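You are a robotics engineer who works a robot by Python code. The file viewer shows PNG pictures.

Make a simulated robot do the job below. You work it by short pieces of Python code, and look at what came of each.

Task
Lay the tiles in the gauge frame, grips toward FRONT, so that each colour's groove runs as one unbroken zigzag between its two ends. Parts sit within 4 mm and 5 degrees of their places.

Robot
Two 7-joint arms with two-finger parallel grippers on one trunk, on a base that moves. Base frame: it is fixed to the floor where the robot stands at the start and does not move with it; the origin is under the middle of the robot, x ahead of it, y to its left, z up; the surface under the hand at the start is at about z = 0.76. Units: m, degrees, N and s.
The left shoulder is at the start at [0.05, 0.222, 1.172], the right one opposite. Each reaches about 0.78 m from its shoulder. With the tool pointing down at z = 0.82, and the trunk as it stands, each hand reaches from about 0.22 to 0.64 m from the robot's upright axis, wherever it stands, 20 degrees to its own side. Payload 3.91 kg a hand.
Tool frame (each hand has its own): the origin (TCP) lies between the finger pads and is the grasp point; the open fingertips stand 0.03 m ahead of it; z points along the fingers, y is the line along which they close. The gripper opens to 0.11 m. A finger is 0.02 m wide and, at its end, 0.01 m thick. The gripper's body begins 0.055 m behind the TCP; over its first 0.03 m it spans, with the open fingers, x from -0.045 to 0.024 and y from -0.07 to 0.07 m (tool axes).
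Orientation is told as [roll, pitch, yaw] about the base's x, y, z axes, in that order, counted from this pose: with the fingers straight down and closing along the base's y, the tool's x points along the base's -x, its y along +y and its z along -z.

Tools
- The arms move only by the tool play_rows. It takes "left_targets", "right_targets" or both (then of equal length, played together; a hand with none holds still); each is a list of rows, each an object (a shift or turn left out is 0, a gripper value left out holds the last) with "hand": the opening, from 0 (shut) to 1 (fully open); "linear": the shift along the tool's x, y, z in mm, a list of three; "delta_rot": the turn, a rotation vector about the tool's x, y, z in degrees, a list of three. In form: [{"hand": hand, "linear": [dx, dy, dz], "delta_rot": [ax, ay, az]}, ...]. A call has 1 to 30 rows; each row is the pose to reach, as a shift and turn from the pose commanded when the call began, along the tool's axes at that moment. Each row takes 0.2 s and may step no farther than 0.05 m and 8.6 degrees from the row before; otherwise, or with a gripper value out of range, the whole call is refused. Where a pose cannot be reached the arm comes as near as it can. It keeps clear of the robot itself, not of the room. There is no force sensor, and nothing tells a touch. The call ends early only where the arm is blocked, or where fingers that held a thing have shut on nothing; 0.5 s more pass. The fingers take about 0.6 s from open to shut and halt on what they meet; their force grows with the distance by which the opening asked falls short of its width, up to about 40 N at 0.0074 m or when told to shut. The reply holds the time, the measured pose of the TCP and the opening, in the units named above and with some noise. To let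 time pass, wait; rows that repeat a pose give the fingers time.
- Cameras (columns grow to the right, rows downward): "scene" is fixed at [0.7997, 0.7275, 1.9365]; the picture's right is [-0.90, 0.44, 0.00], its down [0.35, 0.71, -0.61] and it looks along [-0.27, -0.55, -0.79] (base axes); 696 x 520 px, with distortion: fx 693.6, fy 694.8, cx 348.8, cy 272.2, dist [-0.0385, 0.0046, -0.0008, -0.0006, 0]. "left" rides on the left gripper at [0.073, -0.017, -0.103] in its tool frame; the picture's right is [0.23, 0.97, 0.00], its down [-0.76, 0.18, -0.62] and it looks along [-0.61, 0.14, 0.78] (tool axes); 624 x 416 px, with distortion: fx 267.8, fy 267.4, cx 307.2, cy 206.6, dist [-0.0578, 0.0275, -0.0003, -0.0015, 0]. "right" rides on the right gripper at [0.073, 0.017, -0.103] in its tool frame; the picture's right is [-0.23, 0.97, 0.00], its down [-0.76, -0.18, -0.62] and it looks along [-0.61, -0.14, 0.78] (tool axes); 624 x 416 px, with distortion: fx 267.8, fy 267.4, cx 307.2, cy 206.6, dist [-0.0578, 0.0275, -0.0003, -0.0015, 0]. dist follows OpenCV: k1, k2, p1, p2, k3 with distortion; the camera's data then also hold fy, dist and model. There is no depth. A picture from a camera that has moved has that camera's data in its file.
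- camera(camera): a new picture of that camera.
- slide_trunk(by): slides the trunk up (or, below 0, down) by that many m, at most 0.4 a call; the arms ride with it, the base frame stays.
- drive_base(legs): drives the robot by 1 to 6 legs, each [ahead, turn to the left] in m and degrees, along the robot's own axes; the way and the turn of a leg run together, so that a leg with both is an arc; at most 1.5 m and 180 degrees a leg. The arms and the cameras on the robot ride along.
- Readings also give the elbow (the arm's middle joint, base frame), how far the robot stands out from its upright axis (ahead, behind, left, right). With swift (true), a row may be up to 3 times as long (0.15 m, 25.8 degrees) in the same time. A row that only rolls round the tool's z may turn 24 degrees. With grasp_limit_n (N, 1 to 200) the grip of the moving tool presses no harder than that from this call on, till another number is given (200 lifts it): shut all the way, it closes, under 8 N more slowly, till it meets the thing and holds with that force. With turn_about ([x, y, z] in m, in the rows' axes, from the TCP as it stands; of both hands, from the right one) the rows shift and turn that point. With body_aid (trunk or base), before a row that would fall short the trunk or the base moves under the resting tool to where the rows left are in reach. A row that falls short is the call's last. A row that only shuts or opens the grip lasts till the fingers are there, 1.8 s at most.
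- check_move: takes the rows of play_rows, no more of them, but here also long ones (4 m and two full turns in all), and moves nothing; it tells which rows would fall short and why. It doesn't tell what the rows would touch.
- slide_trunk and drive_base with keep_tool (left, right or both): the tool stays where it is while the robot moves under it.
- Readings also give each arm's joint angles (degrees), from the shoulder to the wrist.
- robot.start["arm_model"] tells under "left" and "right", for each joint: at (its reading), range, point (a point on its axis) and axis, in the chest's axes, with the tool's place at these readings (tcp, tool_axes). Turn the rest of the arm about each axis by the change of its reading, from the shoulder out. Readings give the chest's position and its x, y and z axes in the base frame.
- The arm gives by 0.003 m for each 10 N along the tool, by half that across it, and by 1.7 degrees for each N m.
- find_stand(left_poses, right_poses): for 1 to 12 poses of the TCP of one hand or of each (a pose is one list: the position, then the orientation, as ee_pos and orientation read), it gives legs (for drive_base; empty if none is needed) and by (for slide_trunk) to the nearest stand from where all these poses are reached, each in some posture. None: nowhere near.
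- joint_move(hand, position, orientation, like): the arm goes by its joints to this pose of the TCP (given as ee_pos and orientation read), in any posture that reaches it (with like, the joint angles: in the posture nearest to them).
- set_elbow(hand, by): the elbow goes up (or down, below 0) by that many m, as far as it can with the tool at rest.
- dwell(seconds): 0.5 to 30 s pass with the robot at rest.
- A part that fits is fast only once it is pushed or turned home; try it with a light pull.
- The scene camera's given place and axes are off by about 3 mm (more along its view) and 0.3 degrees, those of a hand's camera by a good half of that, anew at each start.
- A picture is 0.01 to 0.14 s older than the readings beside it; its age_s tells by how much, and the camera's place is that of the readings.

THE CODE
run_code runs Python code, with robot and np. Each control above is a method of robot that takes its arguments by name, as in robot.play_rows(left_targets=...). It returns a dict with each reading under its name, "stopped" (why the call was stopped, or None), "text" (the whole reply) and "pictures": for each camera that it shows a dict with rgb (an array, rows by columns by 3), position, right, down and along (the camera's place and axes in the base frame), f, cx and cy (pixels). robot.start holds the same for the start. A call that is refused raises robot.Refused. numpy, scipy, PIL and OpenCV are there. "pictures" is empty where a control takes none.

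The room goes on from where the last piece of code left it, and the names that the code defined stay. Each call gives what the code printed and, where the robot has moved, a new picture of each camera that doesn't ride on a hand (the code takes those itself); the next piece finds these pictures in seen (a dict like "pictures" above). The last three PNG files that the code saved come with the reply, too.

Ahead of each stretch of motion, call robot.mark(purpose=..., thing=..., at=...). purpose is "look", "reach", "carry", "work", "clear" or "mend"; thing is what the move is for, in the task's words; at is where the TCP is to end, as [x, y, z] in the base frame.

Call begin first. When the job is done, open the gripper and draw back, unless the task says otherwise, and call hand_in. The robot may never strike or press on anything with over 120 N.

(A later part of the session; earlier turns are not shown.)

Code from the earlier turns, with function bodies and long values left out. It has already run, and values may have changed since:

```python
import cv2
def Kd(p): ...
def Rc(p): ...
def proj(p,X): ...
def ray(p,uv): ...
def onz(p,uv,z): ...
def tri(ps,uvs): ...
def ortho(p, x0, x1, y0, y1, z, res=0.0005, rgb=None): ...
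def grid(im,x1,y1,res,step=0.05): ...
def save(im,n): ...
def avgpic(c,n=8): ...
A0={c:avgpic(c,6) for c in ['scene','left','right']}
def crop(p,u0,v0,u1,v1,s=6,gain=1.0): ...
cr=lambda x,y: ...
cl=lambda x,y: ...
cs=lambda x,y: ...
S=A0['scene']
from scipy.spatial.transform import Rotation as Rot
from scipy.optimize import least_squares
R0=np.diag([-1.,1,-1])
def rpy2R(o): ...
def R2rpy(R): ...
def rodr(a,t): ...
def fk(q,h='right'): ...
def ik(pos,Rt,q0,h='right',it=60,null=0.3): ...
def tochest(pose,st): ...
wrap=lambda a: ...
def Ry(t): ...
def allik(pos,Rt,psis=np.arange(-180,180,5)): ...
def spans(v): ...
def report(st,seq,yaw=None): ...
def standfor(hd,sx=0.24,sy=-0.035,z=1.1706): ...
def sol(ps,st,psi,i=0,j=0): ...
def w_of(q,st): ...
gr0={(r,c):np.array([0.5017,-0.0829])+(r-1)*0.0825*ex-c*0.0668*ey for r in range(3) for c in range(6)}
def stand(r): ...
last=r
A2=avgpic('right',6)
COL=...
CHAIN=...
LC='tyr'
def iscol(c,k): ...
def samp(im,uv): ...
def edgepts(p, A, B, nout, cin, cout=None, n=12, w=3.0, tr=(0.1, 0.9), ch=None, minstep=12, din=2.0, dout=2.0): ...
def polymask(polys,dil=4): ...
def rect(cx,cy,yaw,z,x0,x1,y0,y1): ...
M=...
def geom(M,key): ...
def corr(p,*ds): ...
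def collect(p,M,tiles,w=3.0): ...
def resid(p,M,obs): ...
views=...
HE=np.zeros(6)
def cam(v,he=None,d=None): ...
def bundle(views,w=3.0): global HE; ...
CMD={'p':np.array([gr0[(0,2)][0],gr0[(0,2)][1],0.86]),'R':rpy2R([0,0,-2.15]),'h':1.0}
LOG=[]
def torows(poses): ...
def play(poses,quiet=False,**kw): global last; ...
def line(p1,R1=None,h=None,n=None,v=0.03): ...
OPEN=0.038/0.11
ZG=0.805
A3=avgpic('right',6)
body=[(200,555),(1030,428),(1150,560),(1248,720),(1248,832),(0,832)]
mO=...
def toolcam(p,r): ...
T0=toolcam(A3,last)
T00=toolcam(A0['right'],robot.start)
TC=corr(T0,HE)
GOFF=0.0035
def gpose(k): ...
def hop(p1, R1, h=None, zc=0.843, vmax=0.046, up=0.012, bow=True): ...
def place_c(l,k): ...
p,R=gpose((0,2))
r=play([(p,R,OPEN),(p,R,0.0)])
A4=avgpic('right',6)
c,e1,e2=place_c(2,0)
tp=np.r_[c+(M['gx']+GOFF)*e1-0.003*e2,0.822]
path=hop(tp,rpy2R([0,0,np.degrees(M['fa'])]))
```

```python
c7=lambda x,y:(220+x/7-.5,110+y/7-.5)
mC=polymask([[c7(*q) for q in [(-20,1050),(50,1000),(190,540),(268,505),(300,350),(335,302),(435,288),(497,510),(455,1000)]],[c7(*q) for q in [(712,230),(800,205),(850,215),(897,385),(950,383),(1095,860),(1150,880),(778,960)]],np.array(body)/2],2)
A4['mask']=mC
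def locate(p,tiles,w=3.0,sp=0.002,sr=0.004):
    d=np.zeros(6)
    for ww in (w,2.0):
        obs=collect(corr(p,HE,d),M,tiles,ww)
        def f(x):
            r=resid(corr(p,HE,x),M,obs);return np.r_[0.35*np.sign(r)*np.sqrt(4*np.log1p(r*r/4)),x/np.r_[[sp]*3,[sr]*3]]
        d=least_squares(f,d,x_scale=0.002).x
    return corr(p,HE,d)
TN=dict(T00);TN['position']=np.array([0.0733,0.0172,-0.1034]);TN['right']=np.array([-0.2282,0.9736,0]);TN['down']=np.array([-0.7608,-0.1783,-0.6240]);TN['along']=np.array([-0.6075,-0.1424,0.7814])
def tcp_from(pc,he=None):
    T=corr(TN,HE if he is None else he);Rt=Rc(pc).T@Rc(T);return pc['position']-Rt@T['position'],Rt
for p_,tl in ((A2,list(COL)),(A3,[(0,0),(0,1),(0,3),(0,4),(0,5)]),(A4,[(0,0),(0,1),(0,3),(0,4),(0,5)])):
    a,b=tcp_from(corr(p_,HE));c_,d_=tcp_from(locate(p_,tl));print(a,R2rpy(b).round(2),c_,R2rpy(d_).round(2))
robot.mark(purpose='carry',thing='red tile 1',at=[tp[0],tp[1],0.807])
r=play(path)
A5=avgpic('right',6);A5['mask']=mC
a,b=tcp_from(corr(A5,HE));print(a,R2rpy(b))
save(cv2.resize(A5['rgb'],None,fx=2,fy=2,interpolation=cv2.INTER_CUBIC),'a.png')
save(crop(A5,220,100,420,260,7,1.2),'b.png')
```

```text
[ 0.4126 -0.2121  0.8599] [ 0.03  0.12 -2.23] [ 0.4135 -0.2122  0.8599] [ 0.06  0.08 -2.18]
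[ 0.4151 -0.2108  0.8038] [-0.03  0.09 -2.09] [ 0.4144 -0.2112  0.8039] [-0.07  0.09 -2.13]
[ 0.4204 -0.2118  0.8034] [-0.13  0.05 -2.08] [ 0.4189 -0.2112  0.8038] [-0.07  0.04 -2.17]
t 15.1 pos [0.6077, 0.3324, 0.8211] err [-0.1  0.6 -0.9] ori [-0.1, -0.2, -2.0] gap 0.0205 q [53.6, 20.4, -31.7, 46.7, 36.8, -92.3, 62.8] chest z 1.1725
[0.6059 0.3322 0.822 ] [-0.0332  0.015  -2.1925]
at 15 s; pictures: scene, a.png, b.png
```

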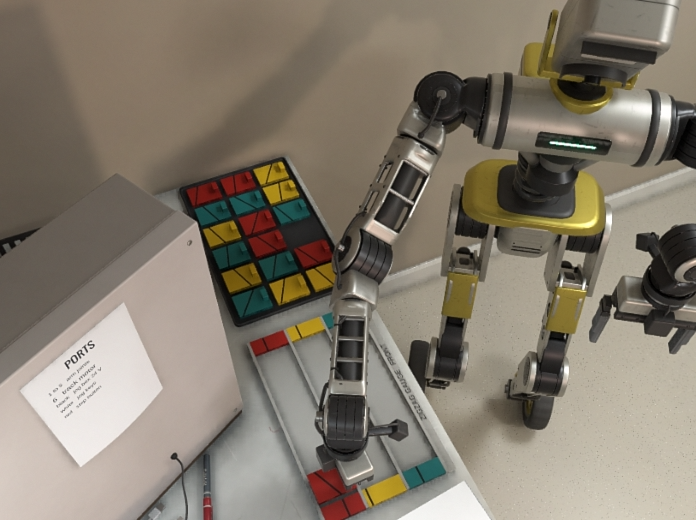

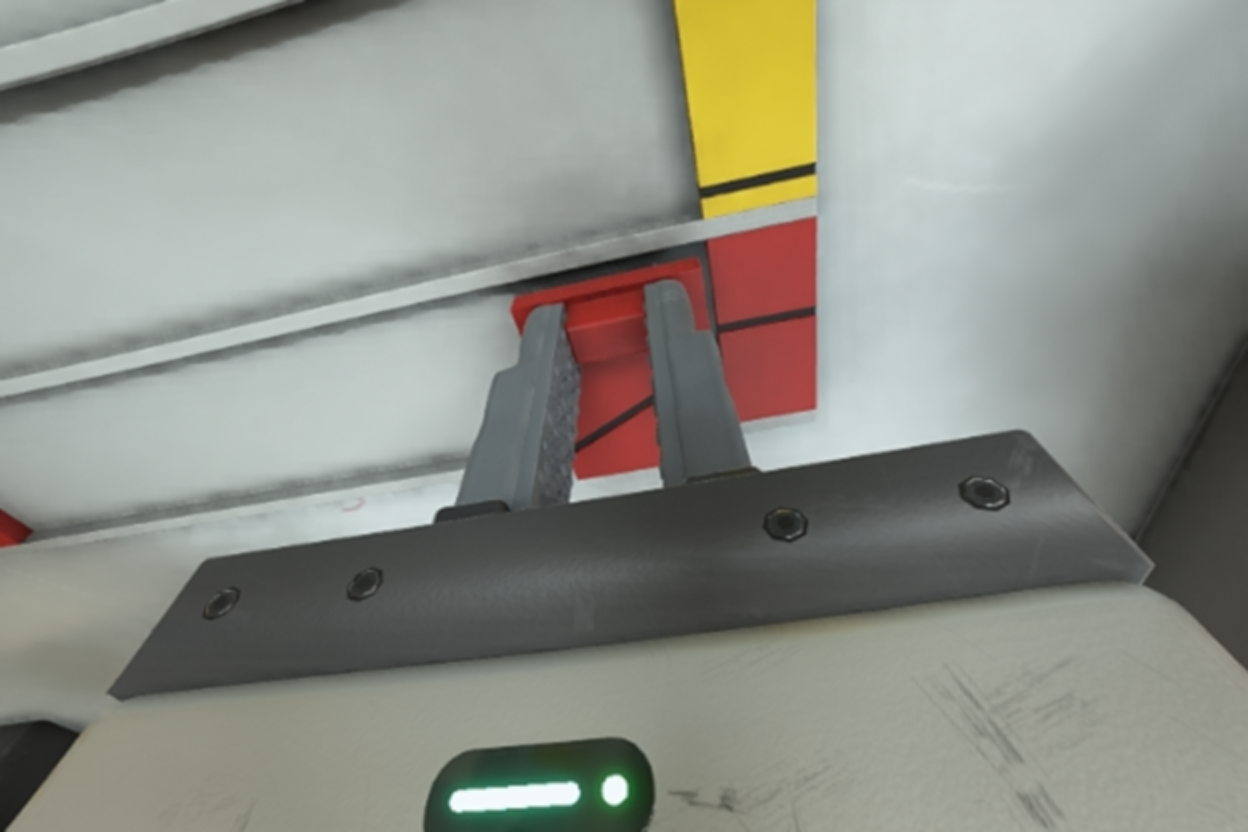

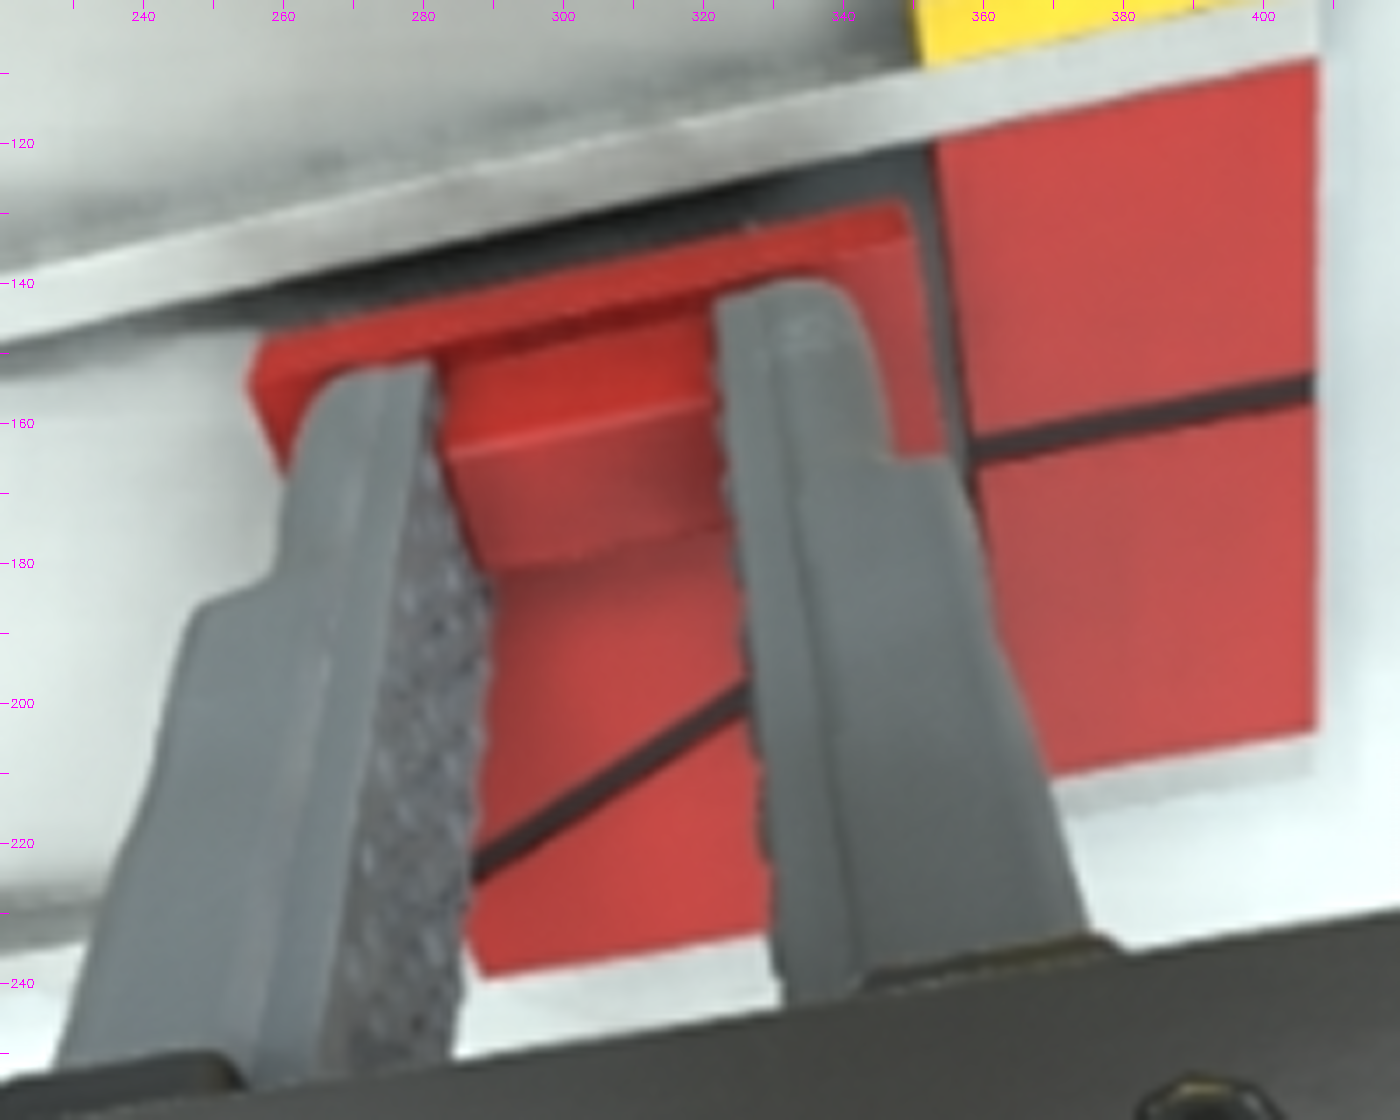

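```python
M.update(rz=M['fz'],rw=0.0052,tt=0.008)
_geom=geom
def geom(M,key):
    if key[0]=='rail':
        x=(key[1]-1.5)*M['pitch'];return rect(M['fx'],M['fy'],M['fa'],M['rz'],x-M['rw']/2,x+M['rw']/2,-M['ll']/2,M['ll']/2)
    if key[0]=='bot': k=key[1];return rect(M[k,'x'],M[k,'y'],M[k,'a'],M['zt']-M['tt'],-M['L']/2,M['L']/2,-M['W']/2,M['W']/2)
    return _geom(M,key)
_collect=collect
def collect(p,M,tiles,w=3.0):
    obs=_collect(p,M,tiles,w)
    if p['f']<300:
        for i in range(4):
            for e in 'fn':
                A,B,no=geom(M,('rail',i))[e]
                t,m,nr=edgepts(p,A,B,no,'g',None,n=40,w=min(w,2.5),tr=(0.02,0.98),minstep=14)
                X=A+np.outer(t,B-A);ok=np.linalg.norm(X-p['position'],axis=1)<0.38
                if ok.sum()>=3: obs.append((('rail',i),e,t[ok],m[ok],nr[ok],0.4,'bias'))
    return obs
def overlay(p,obs,box,s=4,gain=1.2):
    u0,v0,u1,v1=box;im=crop(p,u0,v0,u1,v1,s,gain)
    for key,e,t,m,nr,sg,b in obs:
        A,B,_=geom(M,key)[e];uv=(proj(p,A+np.outer(np.linspace(0,1,30),B-A))-[u0,v0]+.5)*s
        if np.abs(uv).max()<2e4: cv2.polylines(im,[uv.round().astype(np.int32)],False,(0,255,0),1)
        for q in (m-[u0,v0]+.5)*s: cv2.circle(im,(int(q[0]),int(q[1])),2,(0,0,255),-1)
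    return im
import inspect
def bundle(views,w=3.0):
    global HE
    for v in views: v['obs']=collect(cam(v),M,v['tiles'],w)
    keys=list(M);nk=len(keys);m0=np.array([M[k] for k in keys])
    x0=np.r_[m0,HE,np.concatenate([v.get('d',np.zeros(6)) for v in views])]
    sc=np.array([0.1 if k in('bias','bias2') else 0.01 if (k=='fa' or k[-1]=='a') else 0.002 for k in keys])
    def f(x):
        Mx=dict(zip(keys,x[:nk]));he=x[nk:nk+6];o=[(x[:nk]-m0)/sc*0.3,he/np.r_[[0.0012]*3,[0.002]*3]]
        for i,v in enumerate(views):
            d=x[nk+6+6*i:nk+12+6*i];pc=cam(v,he,d);r=resid(pc,Mx,v['obs'])
            o.append(0.35*np.sign(r)*np.sqrt(4*np.log1p(r*r/4)))
            o.append(d/(np.r_[[0.0006]*3,[0.0015]*3] if v['he'] else np.r_[[0.0015]*3,[0.003]*3]*v.get('k',1)))
            if 'cmd' in v:
                a,b=tcp_from(pc,he);o.append((a-v['cmd'][0])/0.0008);o.append(Rot.from_matrix(b@v['cmd'][1].T).as_rotvec()/0.004)
        F=onz(corr(TN,he),[(266.6,154.5),(276.6,181.6),(337.4,138.8),(407.4,125.2),(407.4,157.4),(205.8,168.2),(219.6,193.8)],0.03)
        o.append([(F[0,1]+F[2,1])/2/0.0004,(F[3,1]+F[5,1])/2/0.0004,F[[0,1,3,4,5,6],0].mean()/0.0005])
        return np.concatenate(o)
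    s=least_squares(f,x0,x_scale=np.r_[sc,np.full(len(x0)-nk,0.002)],max_nfev=10)
    for k,x in zip(keys,s.x): M[k]=x
    HE=s.x[nk:nk+6]
    for i,v in enumerate(views): v['d']=s.x[nk+6+6*i:nk+12+6*i]
    sd=np.sqrt(np.diag(np.linalg.inv(s.jac.T@s.jac)))
    print({k:(round(M[k]*1000,2),round(e*1000,2)) for k,e in zip(keys,sd) if isinstance(k,str)})
    print('HE',HE*1000,sd[nk:nk+6]*1000)
    for v in views:
        r=resid(cam(v),M,v['obs']);print(len(r),np.median(np.abs(r)).round(2),(v['d']*1000).round(2),((tcp_from(cam(v))[0]-v['cmd'][0])*1000).round(2) if 'cmd' in v else '',R2rpy(tcp_from(cam(v))[1]).round(2) if 'cmd' in v else '')
views[2]['cmd']=(np.array([gr0[(0,2)][0],gr0[(0,2)][1],0.86]),rpy2R([0,0,-2.15]))
views[4]['cmd']=(LOG[0][0]['p'],LOG[0][0]['R'])
views.append(dict(p=A4,he=1,tiles=[(0,0),(0,1),(0,3),(0,4),(0,5)],cmd=(LOG[1][0]['p'],LOG[1][0]['R'])))
views.append(dict(p=A5,he=1,tiles=[],cmd=(CMD['p'],CMD['R'])))
d0=np.r_[Rc(S)@np.array([-0.005,0.007,0]),0,0,0]
views.append(dict(p=S,he=0,k=2.5,tiles=list(COL),d=d0))
bundle(views,3.5);bundle(views,2.0)
save(overlay(cam(views[6]),views[6]['obs'],(0,0,440,290),3),'a.png')
save(overlay(cam(views[7]),views[7]['obs'],(170,150,470,520),4),'b.png')
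save(overlay(cam(views[1]),views[1]['obs'],(50,0,500,240),3),'c.png')
```

```text
{'W': (54.13, 0.15), 'L': (70.37, 0.16), 'zt': (772.65, 0.83), 'gx': (-27.17, 0.11), 'gl': (11.42, 0.15), 'gw': (21.91, 0.17), 'zg': (786.21, 0.83), 'fx': (548.77, 0.58), 'fy': (202.05, 0.41), 'fa': (-37.83, 0.98), 'fz': (774.89, 0.86), 'pitch': (76.71, 0.12), 'lw': (70.95, 0.49), 'll': (325.5, 0.52), 'ew': (30.9, 0.32), 'bias': (135.74, 75.47), 'bias2': (-21.89, 149.51), 'rz': (774.97, 0.98), 'rw': (5.57, 0.23), 'tt': (8.0, 6.67)}
HE [ 0.3593  0.3629  0.3244 -1.5508  2.761  -0.9289] [0.3009 0.4317 0.8047 1.0671 0.9911 0.8829]
894 0.31 [ 0.24 -0.13  0.16 -0.07  0.69  0.14]  
299 0.18 [-0.28  0.17  0.3  -0.49 -0.88 -1.07]  
407 0.4 [-0.44  0.93  0.83 -1.17  0.74 -0.54] [-0.45  0.54 -0.04] [ 0.03  0.05 -2.18]
561 0.37 [ 1.72  0.57 -0.18 -1.07 -0.63 -3.21]  
206 0.35 [-1.    0.2  -0.3  -0.37 -1.18  0.2 ] [-0.43  0.49 -0.82] [-0.08  0.08 -2.14]
223 0.37 [-0.41 -0.34 -1.22  0.42 -0.03  1.59] [ 0.2   1.03 -0.91] [-0.07  0.06 -2.15]
33 0.36 [ 0.04  0.73  0.41 -0.67 -0.06  0.26] [-1.1   0.2   0.18] [-0.04 -0.02 -2.21]
1100 0.35 [-0.46  1.24  1.84 -2.35  5.74  0.27]  
{'W': (54.08, 0.14), 'L': (70.33, 0.15), 'zt': (772.88, 0.82), 'gx': (-27.15, 0.11), 'gl': (11.41, 0.15), 'gw': (22.02, 0.17), 'zg': (786.44, 0.82), 'fx': (548.54, 0.54), 'fy': (202.07, 0.41), 'fa': (-37.73, 0.92), 'fz': (775.13, 0.84), 'pitch': (76.71, 0.11), 'lw': (71.15, 0.28), 'll': (325.25, 0.49), 'ew': (30.98, 0.26), 'bias': (131.4, 71.1), 'bias2': (-84.71, 102.0), 'rz': (774.88, 0.88), 'rw': (5.59, 0.17), 'tt': (8.0, 6.67)}
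HE [ 0.4388  0.3659  0.2539 -1.8216  2.9452 -1.5857] [0.2986 0.4296 0.8024 1.0345 0.9286 0.8581]
876 0.3 [ 0.32 -0.14  0.18  0.01  0.8   0.43]  
299 0.2 [-0.19  0.04  0.24 -0.26 -0.98 -0.62]  
402 0.38 [-0.43  0.94  0.79 -1.17  0.85 -0.26] [-0.46  0.58 -0.01] [ 0.05  0.04 -2.19]
570 0.35 [ 1.81  0.56 -0.24 -0.94 -0.52 -3.57]  
212 0.37 [-0.97  0.24 -0.34 -0.4  -1.11  0.44] [-0.41  0.52 -0.77] [-0.07  0.08 -2.15]
232 0.33 [-0.38 -0.34 -1.29  0.37 -0.03  1.94] [ 0.18  1.07 -0.85] [-0.05  0.05 -2.17]
138 0.27 [ 0.08  0.77  0.56 -0.96  0.07 -1.5 ] [-0.93  0.2   0.11] [-0.1  -0.03 -2.12]
1100 0.35 [-0.07  1.15  2.25 -2.36  5.54 -0.03]
at 15 s; pictures: a.png, b.png, c.png
```

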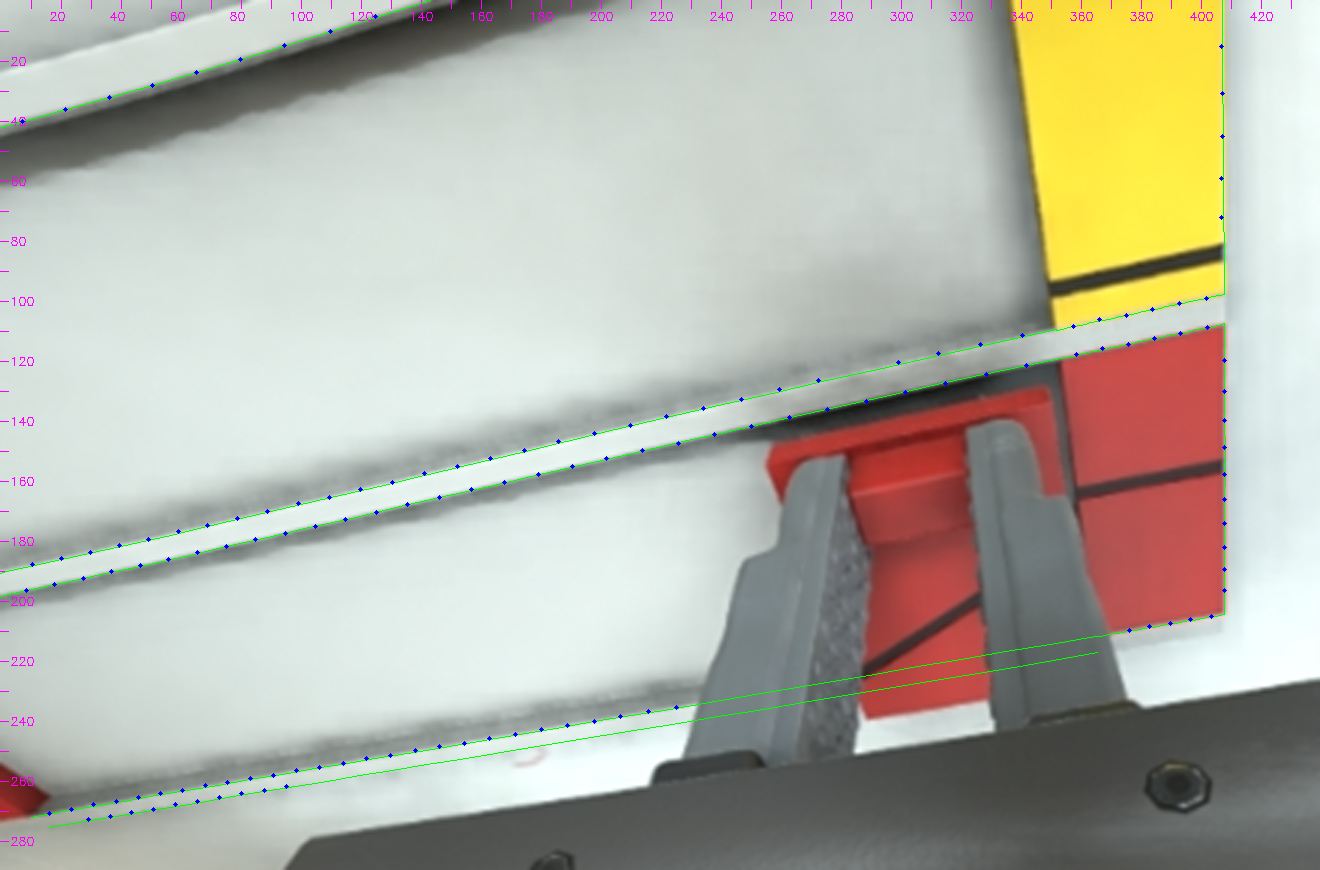

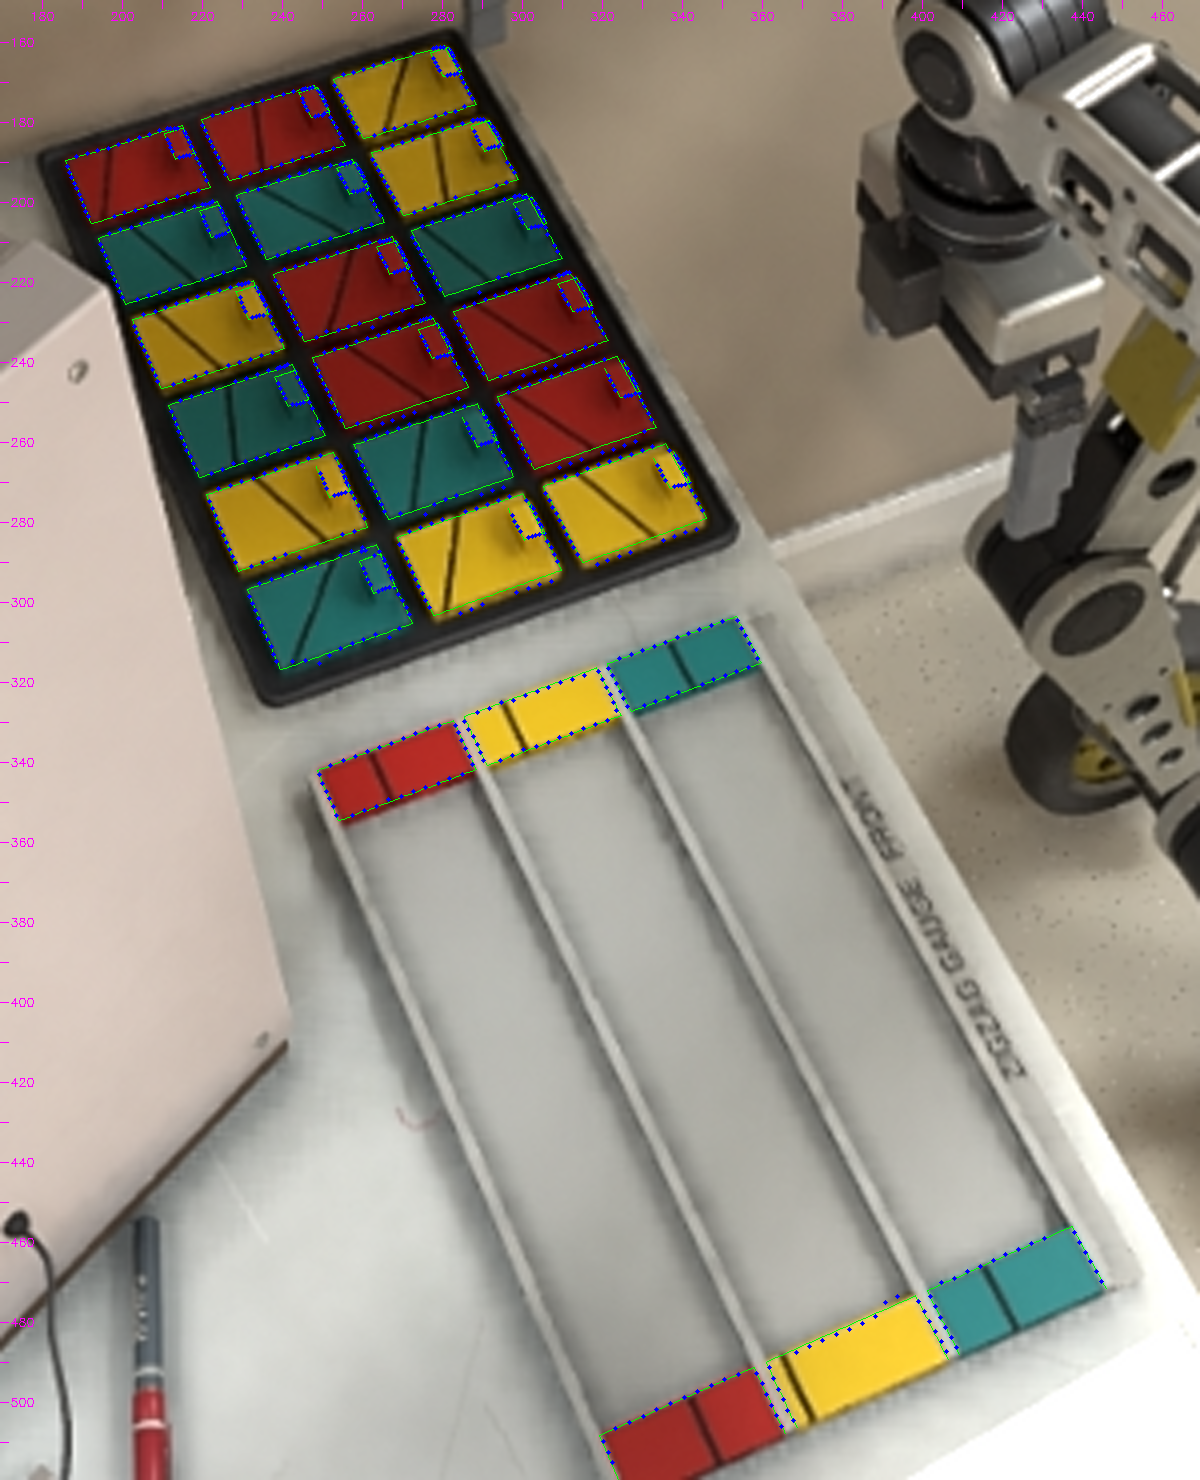

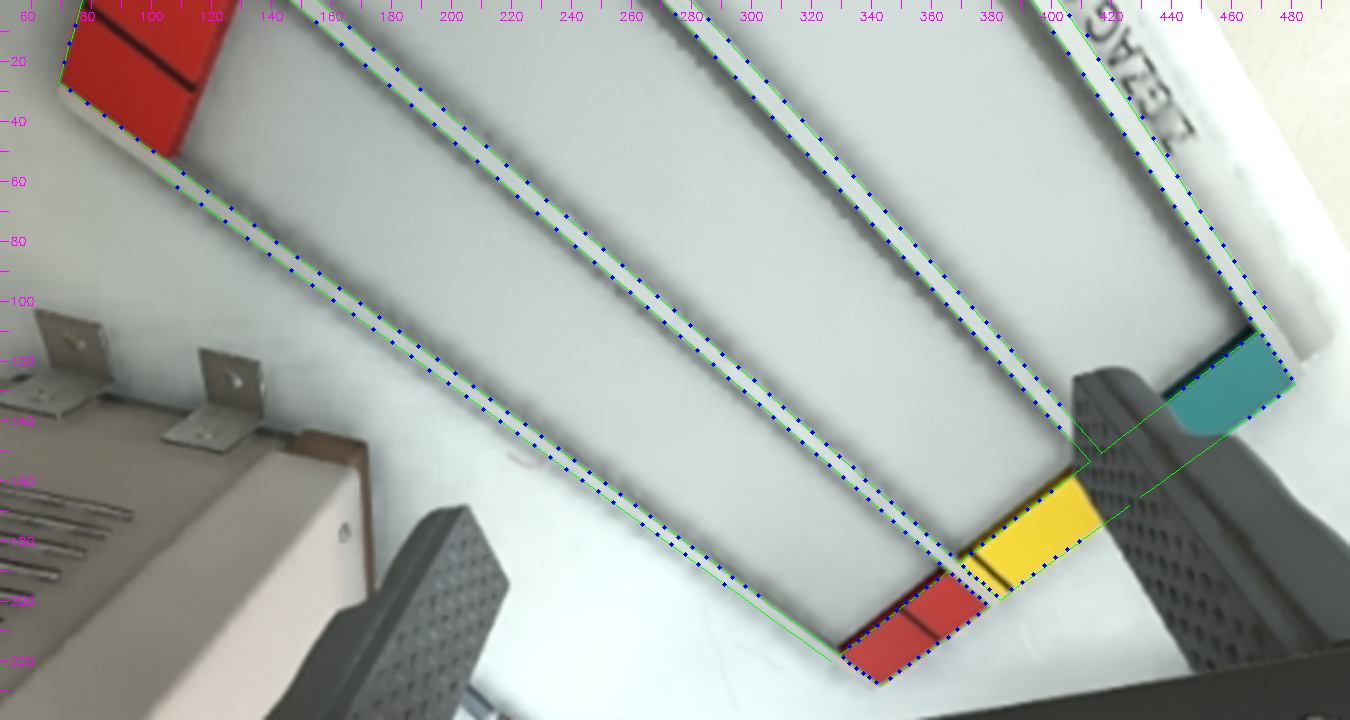

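```python
CHR={'r':[1,-.6,-.4],'y':[.5,.5,-1],'t':[-1,.6,.4]}
_collect2=collect
def collect(p,M,tiles,w=3.0):
    obs=_collect2(p,M,tiles,w)
    for l in range(3):
        for sd in (1,-1):
            for e in 'lr':
                A,B,no=geom(M,('end',(l,sd)))[e];dd=(p['position']-A)@no
                if 0<dd<0.4*(p['position'][2]-A[2]) and e=='r':
                    t,m,nr=edgepts(p,A,B,no,LC[l],None,n=10,w=w,ch=CHR[LC[l]])
                    if len(t)>=3: obs.append((('end',(l,sd)),e,t,m,nr,0.3,None))
    return obs
def tile_edges(o,R):
    # o: centre of the top face, R: columns far, left, up
    L,W,tt=M['L']/2,M['W']/2,M['tt'];P=lambda x,y,z:o+R@np.array([x,y,z]);hg=M['zg']-M['zt']
    return {'nb':(P(-L,-W,-tt),P(-L,W,-tt),-R[:,0]),'f':(P(L,-W,0),P(L,0.006,0),R[:,0]),
            'l':(P(-L,W,0),P(-L+0.02,W,0),R[:,1]),'r':(P(-L,-W,0),P(-L+0.008,-W,0),-R[:,1])}
def fit_held(pc,col,o0,R0_,sp=(0.002,0.002,0.0005),sr=(0.003,0.006,0.02),verbose=False):
    x=np.zeros(6)
    ps=lambda x:(o0+R0_@x[:3],R0_@Rot.from_rotvec(x[3:]).as_matrix())
    for w in (5,2):
        ob=[]
        for e,(A,B,no) in tile_edges(*ps(x)).items():
            t,m,nr=edgepts(pc,A,B,no,None,None,n={'nb':20,'f':14,'l':8,'r':5}[e],w=w,ch=CHR[col],tr=(.06,.94) if e=='nb' else (.15,.9),minstep=8)
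            if len(t): ob.append((e,t,m,nr))
        def rs(x):
            E=tile_edges(*ps(x));return [np.sum((m-proj(pc,E[e][0]+np.outer(t,E[e][1]-E[e][0])))*nr,1) for e,t,m,nr in ob]
        def f(x):
            r=np.concatenate(rs(x))/0.25;return np.r_[0.4*np.sign(r)*np.sqrt(4*np.log1p(r*r/4)),x/np.r_[sp,sr]]
        x=least_squares(f,x,x_scale=0.002).x
    if verbose: print('  held',(x[:3]*1000).round(2),np.degrees(x[3:]).round(2),[(o[0],len(r),np.median(r).round(2),r.std().round(2)) for o,r in zip(ob,rs(x))])
    return ps(x)
Rz_=lambda a:Rot.from_euler('z',a).as_matrix()
# thickness from the tiles' near bottom edges
for vi,tl in ((2,[(1,1),(1,2),(1,3),(0,0),(0,3),(0,4)]),(5,[(0,0),(0,1),(0,2),(0,3),(0,4)])):
    pc=cam(views[vi])
    for k in tl:
        A,B,no=geom(M,('bot',k))['n'];t,m,nr=edgepts(pc,A,B,no,None,None,n=12,w=2.0,ch=CHR[COL[k]],minstep=6)
        if len(t)>3:
            v=ray(pc,m);s=((A-pc['position'])@no)/(v@no);print(vi,k,len(t),round((M['zt']-np.median(pc['position'][2]+s*v[:,2]))*1000,2))
for vi in (1,3):
    pc=cam(views[vi])
    for l in range(3):
        A,B,no=geom(M,('end',(l,1)))['r'];dz=np.array([0,0,.008]);t,m,nr=edgepts(pc,A-dz,B-dz,no,None,None,n=12,w=2.5,ch=[-.3,-.5,-.2])
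        if len(t)>3:
            v=ray(pc,m);s=((A-pc['position'])@no)/(v@no);print('depth',vi,l,len(t),round((M['fz']-np.median(pc['position'][2]+s*v[:,2]))*1000,2))
bundle(views,2.0)
```

```text
2 (1, 1) 10 7.2
2 (1, 2) 12 7.22
2 (1, 3) 12 7.39
2 (0, 0) 12 6.79
2 (0, 3) 11 6.12
2 (0, 4) 10 6.63
5 (0, 0) 12 7.05
5 (0, 1) 12 6.96
5 (0, 2) 12 6.41
5 (0, 3) 12 6.87
5 (0, 4) 12 6.97
depth 1 0 6 7.19
depth 1 1 11 7.28
depth 1 2 12 7.02
depth 3 0 10 7.63
depth 3 2 8 7.81
{'W': (54.08, 0.14), 'L': (70.33, 0.15), 'zt': (772.96, 0.82), 'gx': (-27.14, 0.11), 'gl': (11.4, 0.15), 'gw': (22.05, 0.17), 'zg': (786.48, 0.82), 'fx': (548.5, 0.54), 'fy': (202.06, 0.41), 'fa': (-37.72, 0.91), 'fz': (775.22, 0.83), 'pitch': (76.7, 0.11), 'lw': (71.2, 0.27), 'll': (325.07, 0.4), 'ew': (31.09, 0.18), 'bias': (127.1, 68.27), 'bias2': (-108.95, 93.57), 'rz': (774.94, 0.87), 'rw': (5.61, 0.15), 'tt': (8.0, 6.67)}
HE [ 0.4418  0.3618  0.2033 -1.8763  2.9731 -1.5685] [0.2982 0.4293 0.8    1.03   0.9227 0.857 ]
875 0.3 [ 0.32 -0.16  0.19  0.    0.85  0.43]  
299 0.2 [-0.2   0.03  0.22 -0.23 -0.99 -0.65]  
401 0.36 [-0.42  0.93  0.79 -1.24  0.87 -0.26] [-0.46  0.58 -0.01] [ 0.05  0.04 -2.19]
564 0.34 [ 1.82  0.57 -0.25 -0.92 -0.56 -3.58]  
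209 0.35 [-0.98  0.25 -0.34 -0.38 -1.06  0.43] [-0.4   0.52 -0.75] [-0.07  0.08 -2.14]
230 0.31 [-0.36 -0.33 -1.29  0.37 -0.06  1.93] [ 0.19  1.08 -0.85] [-0.06  0.05 -2.17]
151 0.26 [ 0.09  0.76  0.57 -0.95  0.04 -1.44] [-0.93  0.21  0.1 ] [-0.09 -0.03 -2.13]
1092 0.35 [ 0.04  1.14  2.33 -2.35  5.48 -0.03]
at 15 s; pictures: none, as the robot has not moved
```

```python
M['tt']=0.007
k=(0,2);pc4=cam(views[5]);o4,R4=fit_held(pc4,'r',np.array([M[k,'x'],M[k,'y'],M['zt']]),Rz_(M[k,'a']),verbose=True)
a,b=tcp_from(pc4);H4=(b.T@(o4-a),b.T@R4);print(H4[0]*1000,Rot.from_matrix(R0@H4[1]).as_rotvec(degrees=True))
pc5=cam(views[6]);a,b=tcp_from(pc5)
o5,R5=fit_held(pc5,'r',a+b@H4[0],b@H4[1],verbose=True)
H5=(b.T@(o5-a),b.T@R5);print(H5[0]*1000,Rot.from_matrix(R0@H5[1]).as_rotvec(degrees=True))
o6,R6=fit_held(pc5,'r',a+b@H4[0],b@H4[1],sp=(.003,.003,.003),verbose=True)
def inframe(o,R,l,k):
    c,e1,e2=place_c(l,k);F=Rz_(M['fa'])
    return F.T@(o-np.r_[c,M['fz']])*1000,Rot.from_matrix(F.T@R).as_rotvec(degrees=True)
print(inframe(o5,R5,2,0));print(inframe(o6,R6,2,0))
```

```text
held [ 0.17 -0.23  0.2 ] [-0.01 -0.04  0.32] [('nb', 20, 0.0, 0.1), ('f', 13, 0.03, 0.06), ('l', 7, -0.01, 0.12), ('r', 5, 0.05, 0.1)]
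[-23.9928   0.1124  30.9768] [ 0.0453 -0.0917  0.2193]
  held [ 0.11 -0.02 -0.59] [ 0.01  0.05 -0.05] [('nb', 20, -0.04, 0.07), ('f', 13, -0.07, 0.07), ('l', 7, -0.13, 0.06), ('r', 5, -0.29, 0.11)]
[-24.1029   0.0918  31.5635] [ 0.0581 -0.0444  0.169 ]
  held [ 0.29 -0.02 -0.93] [-0.   -0.07  0.  ] [('nb', 20, -0.01, 0.07), ('f', 13, 0.01, 0.06), ('l', 7, -0.03, 0.07), ('r', 5, -0.11, 0.11)]
(array([ 0.8652, -3.2777, 15.3286]), array([-0.0361, -0.0712,  0.2037]))
(array([ 1.0472, -3.2762, 14.988 ]), array([-0.0497, -0.1921,  0.2572]))
at 15 s; pictures: none, as the robot has not moved
```

```python
def fit_held(pc,col,o0,R0_,sp=(0.002,0.002,0.0005),sr=(0.003,0.004,0.02),verbose=False):
    x=np.zeros(7)
    ps=lambda x:(o0+R0_@x[:3],R0_@Rot.from_rotvec(x[3:6]).as_matrix())
    for w in (4,2):
        ob=[]
        for e,(A,B,no) in tile_edges(*ps(x)).items():
            t,m,nr=edgepts(pc,A,B,no,None,None,n={'nb':20,'f':14,'l':8,'r':5}[e],w=w,ch=CHR[col],tr=(.06,.94) if e=='nb' else (.15,.9),minstep=8)
            if len(t): ob.append((e,t,m,nr))
        def rs(x):
            E=tile_edges(*ps(x));return [np.sum((m-proj(pc,E[e][0]+np.outer(t,E[e][1]-E[e][0])))*nr,1)-x[6]*100 for e,t,m,nr in ob]
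        def f(x):
            r=np.concatenate(rs(x))/0.25;return np.r_[0.4*np.sign(r)*np.sqrt(4*np.log1p(r*r/4)),x/np.r_[sp,sr,0.003]]
        x=least_squares(f,x,x_scale=0.002).x
    if verbose: print('  held',(x[:3]*1000).round(2),np.degrees(x[3:6]).round(2),'bias',round(x[6]*100,2),[(o[0],len(r),np.median(r).round(2),r.std().round(2)) for o,r in zip(ob,rs(x))])
    return ps(x)
def tile_des(l,k,dx,dy,zf,tilt,roll=0):
    c,e1,e2=place_c(l,k);R=Rz_(M['fa'])@Ry(np.radians(tilt))@rodr([1,0,0],-np.radians(roll))
    F=np.r_[c+(M['L']/2+dx/1000)*e1+(M['W']/2+dy/1000)*e2,M['fz']+zf/1000]
    return F-R@np.array([M['L']/2,M['W']/2,-M['tt']]),R
def seteff(o,R):
    global HEFF
    HEFF=(CMD['R'].T@(o-CMD['p']),CMD['R'].T@R)
def cmd_for(o,R,h=0.0):
    Rt=R@HEFF[1].T;return (o-Rt@HEFF[0],Rt,h)
def shot(mask,n=4):
    p=avgpic('right',n);p['mask']=mask
    # prior pose: half way between the reading and the commanded pose
    a,b=tcp_from(p,np.zeros(6));p['tcp_read']=a
    if np.linalg.norm(a-CMD['p'])<0.003:
        a=(a+CMD['p'])/2;b=b@Rot.from_rotvec(Rot.from_matrix(b.T@CMD['R']).as_rotvec()*0.3).as_matrix()
        p['position']=a+b@TN['position'];p['right'],p['down'],p['along']=Rc(TN)@b.T
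    return p
o4,R4=fit_held(pc4,'r',np.array([M[k,'x'],M[k,'y'],M['zt']]),Rz_(M[k,'a']),sp=(.002,.002,.0002),verbose=True)
a,b=tcp_from(pc4);H4=(b.T@(o4-a),b.T@R4);a,b=tcp_from(pc5)
o5,R5=fit_held(pc5,'r',a+b@H4[0],b@H4[1],verbose=True);H5=(b.T@(o5-a),b.T@R5);print(H4[0],H5[0],inframe(o5,R5,2,0))
seteff(o5,R5)
rows=[cmd_for(*tile_des(2,0,*s)) for s in [(-0.8,-2.8,5.5,1.5),(-1.8,-2.2,1.5,3.5),(-1.8,-2.0,-2.3,3.5),(0.4,-1.5,-2.8,3.5)]]
r=play(rows)
B=shot(mC);pc=locate(B,[],sp=0.0015,sr=0.003);a,b=tcp_from(pc);print((a-CMD['p'])*1000,R2rpy(b),R2rpy(CMD['R']))
o,R=fit_held(pc,'r',a+b@H5[0],b@H5[1],verbose=True)
print('is',inframe(o,R,2,0),'\nwant',inframe(*tile_des(2,0,0.4,-1.5,-2.8,3.5),2,0))
save(crop(B,220,100,420,260,7,1.2),'b.png')
```

```text
held [ 0.29 -0.26  0.02] [-0.01 -0.01  0.31] bias 0.09 [('nb', 20, -0.0, 0.1), ('f', 13, 0.02, 0.06), ('l', 7, -0.04, 0.11), ('r', 5, 0.02, 0.1)]
  held [-0.19  0.07 -0.17] [ 0.   -0.04  0.  ] bias -0.16 [('nb', 20, -0.01, 0.07), ('f', 13, -0.0, 0.06), ('l', 7, -0.08, 0.07), ('r', 5, -0.17, 0.11)]
[-0.0241  0.0001  0.0312] [-0.0239  0.0002  0.0313] (array([ 0.6877, -3.212 , 15.5654]), array([-0.044 , -0.1308,  0.2481]))
t 16.1 pos [0.6094, 0.3331, 0.8128] err [-0.7 -0.4 -1.4] ori [-0.1, 3.8, -2.7] gap 0.0205 q [56.3, 18.6, -30.6, 38.1, 38.4, -90.4, 59.2] chest z 1.1725
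[-1.1009  0.239  -0.7393] [-0.0619  3.7863 -2.6411] [ 0.019   3.631  -2.5609]
  held [ 0.   -0.16 -0.12] [ 0.   -0.14  0.06] bias -0.12 [('nb', 20, 0.03, 0.05), ('f', 13, 0.04, 0.08), ('l', 7, -0.17, 0.1), ('r', 5, -0.35, 0.11)]
is (array([ 0.6061, -1.7391,  5.2462]), array([ 0.0161,  3.5373, -0.2049])) 
want (array([ 0.8929, -1.5   ,  6.3336]), array([ 0. ,  3.5, -0. ]))
at 16 s; pictures: scene, b.png
```

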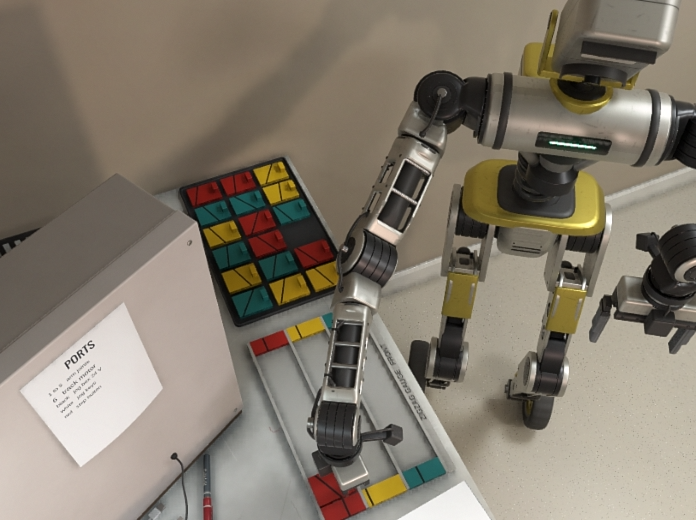

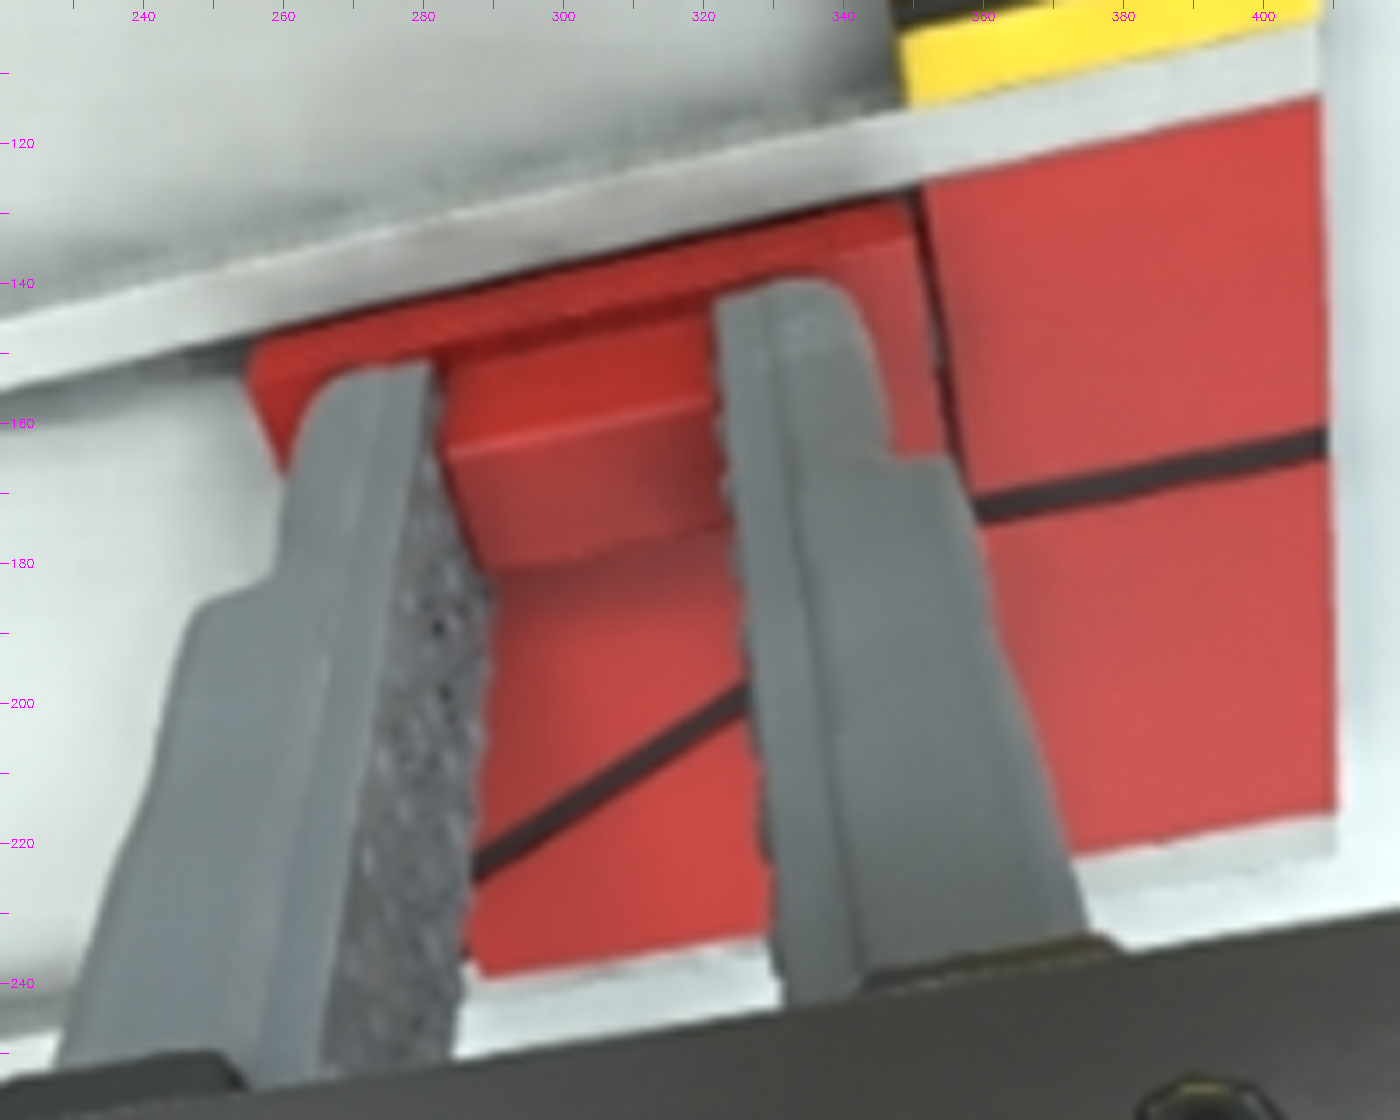

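```python
seteff(o,R)
rows=[cmd_for(*tile_des(2,0,*s)) for s in [(0.2,-1.3,-5.0,1.8),(0.1,-0.9,-6.5,0.1),(0,0.4,-7.1,0)]]
r=play(rows)
B=shot(mC);pc=locate(B,[],sp=0.0015,sr=0.003);a,b=tcp_from(pc);print((a-CMD['p'])*1000,R2rpy(b),R2rpy(CMD['R']))
print('is',inframe(a+b@H5[0],b@H5[1],2,0))
save(crop(B,220,100,420,260,7,1.2),'b.png')
```

```text
t 17.0 pos [0.6081, 0.3363, 0.8069] err [ 0.5  0.6 -0.6] ori [-0.2, 0.2, -2.4] gap 0.0205 q [54.4, 18.7, -32.0, 41.8, 36.1, -89.3, 61.7] chest z 1.1725
[-0.6031 -0.0462 -0.1621] [-0.2224  0.2758 -2.4219] [ 0.0213  0.0936 -2.3559]
is (array([0.4429, 0.2086, 0.6558]), array([-0.1713,  0.1726, -0.0466]))
at 17 s; pictures: scene, b.png
```

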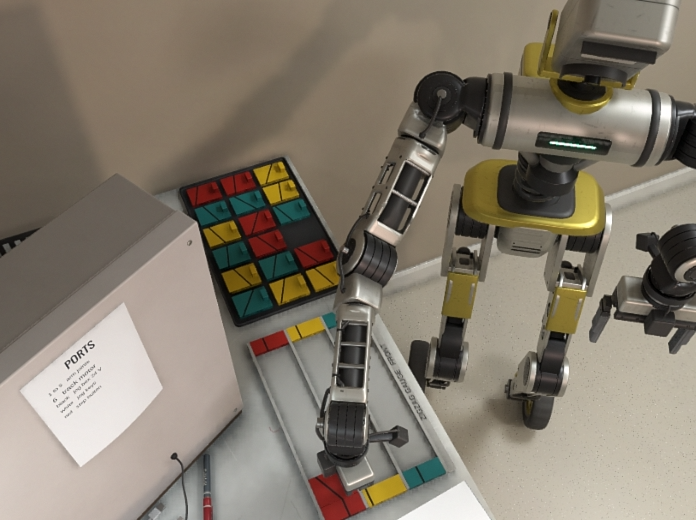

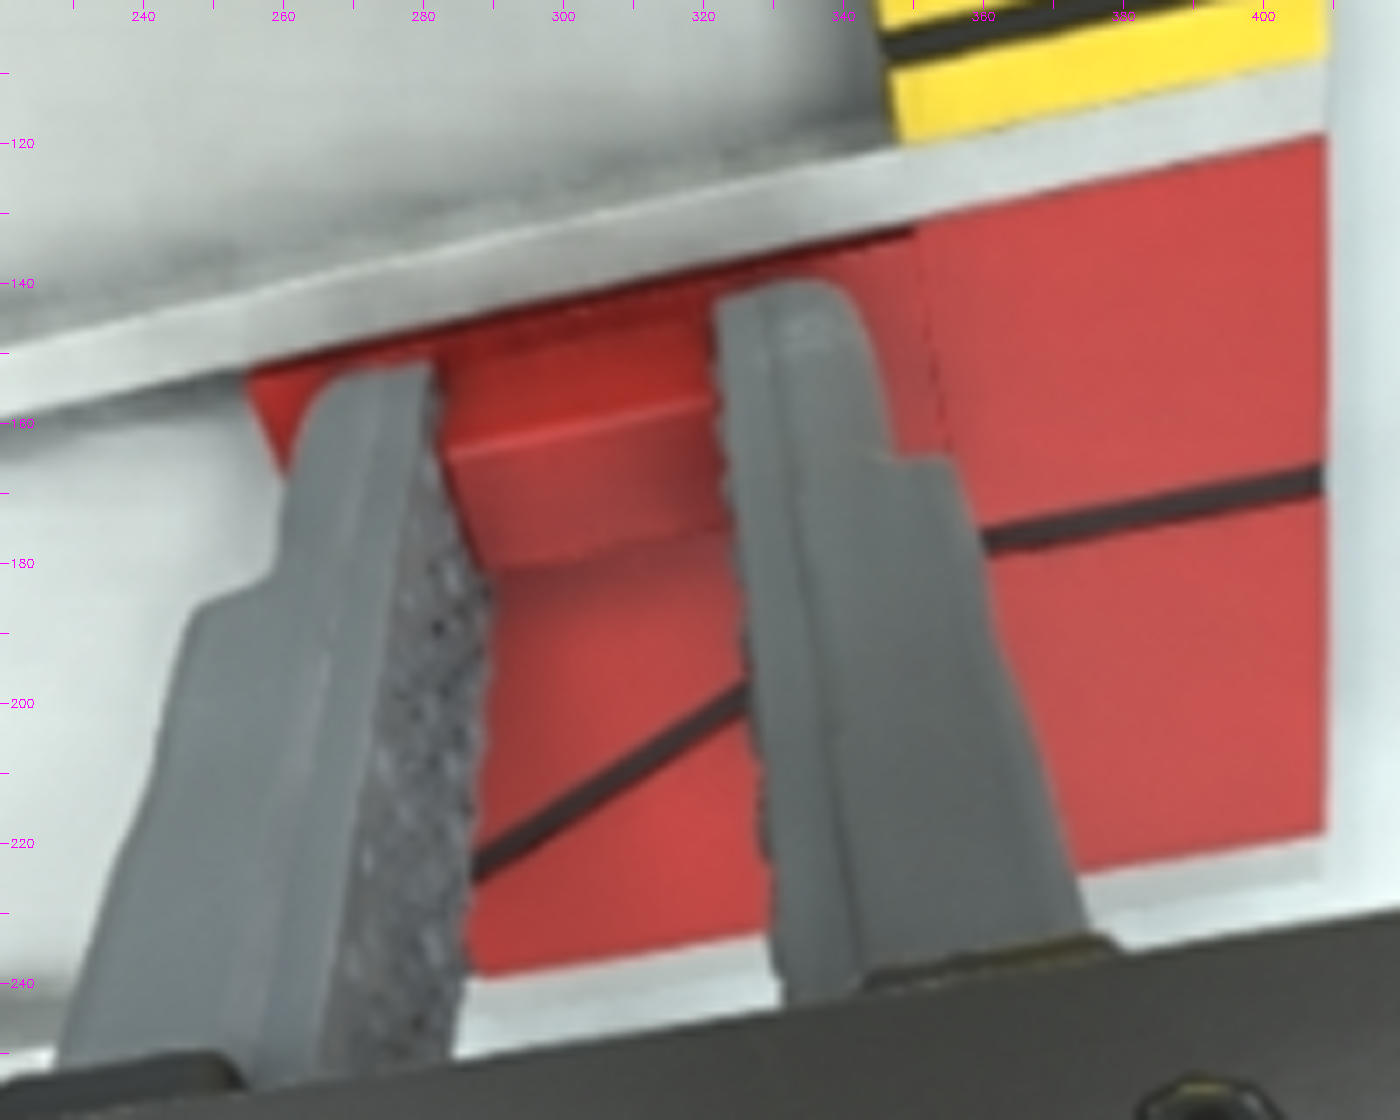

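```python
ZG=0.8058
NAME={2:'red',1:'yellow',0:'teal'}
INTRAY=[k for k in COL if k!=(0,2)];PLACED=[]
def gpose(k):
    a=np.radians(-2.3);d=M['gx']+GOFF
    return np.array([M[k,'x']+d*np.cos(a),M[k,'y']+d*np.sin(a)-0.0005,ZG]),rpy2R([0,0,-2.5])
def release(l,k):
    robot.mark(purpose='clear',thing='%s tile %d'%(NAME[l],k+1),at=CMD['p'].tolist())
    play([(CMD['p'],CMD['R'],OPEN)],quiet=True);PLACED.append((l,k))
    return shot(mO)
def reach(l,k):
    key=CHAIN[l][k];p,R=gpose(key);path=hop(p,R,zc=0.838,up=0.012)
    t=robot.check_move(right_targets=torows(path))['text']
    assert 'every row is in reach' in t,t
    robot.mark(purpose='reach',thing='%s tile %d'%(NAME[l],k+1),at=p.tolist())
    play(path)
    B=shot(mO);pc=locate(B,INTRAY,sp=0.0015,sr=0.003);a,b=tcp_from(pc)
    off=b.T@(np.array([M[key,'x'],M[key,'y'],M['zt']])-a)*1000
    print('  at grip: tcp-cmd',((a-CMD['p'])*1000).round(2),R2rpy(b).round(2),'tile in tool',off.round(2))
    return B,off
Bo=release(2,0);save(crop(Bo,220,100,420,260,7,1.2),'a.png')
B,off=reach(2,1);save(crop(B,120,80,520,300,3,1.3),'b.png')
```

```text
t 21.8 pos [0.4988, -0.2825, 0.805] err [-0.1 -0.8 -0.8] ori [0.2, 0.0, -2.4] gap 0.0378 q [-51.2, 19.5, 67.8, 104.2, 53.5, -92.7, 6.3] chest z 1.1728
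  at grip: tcp-cmd [-0.16 -0.17 -0.8 ] [ 0.25  0.19 -2.38] tile in tool [-23.87   0.57  31.97]
at 22 s; pictures: scene, a.png, b.png
```

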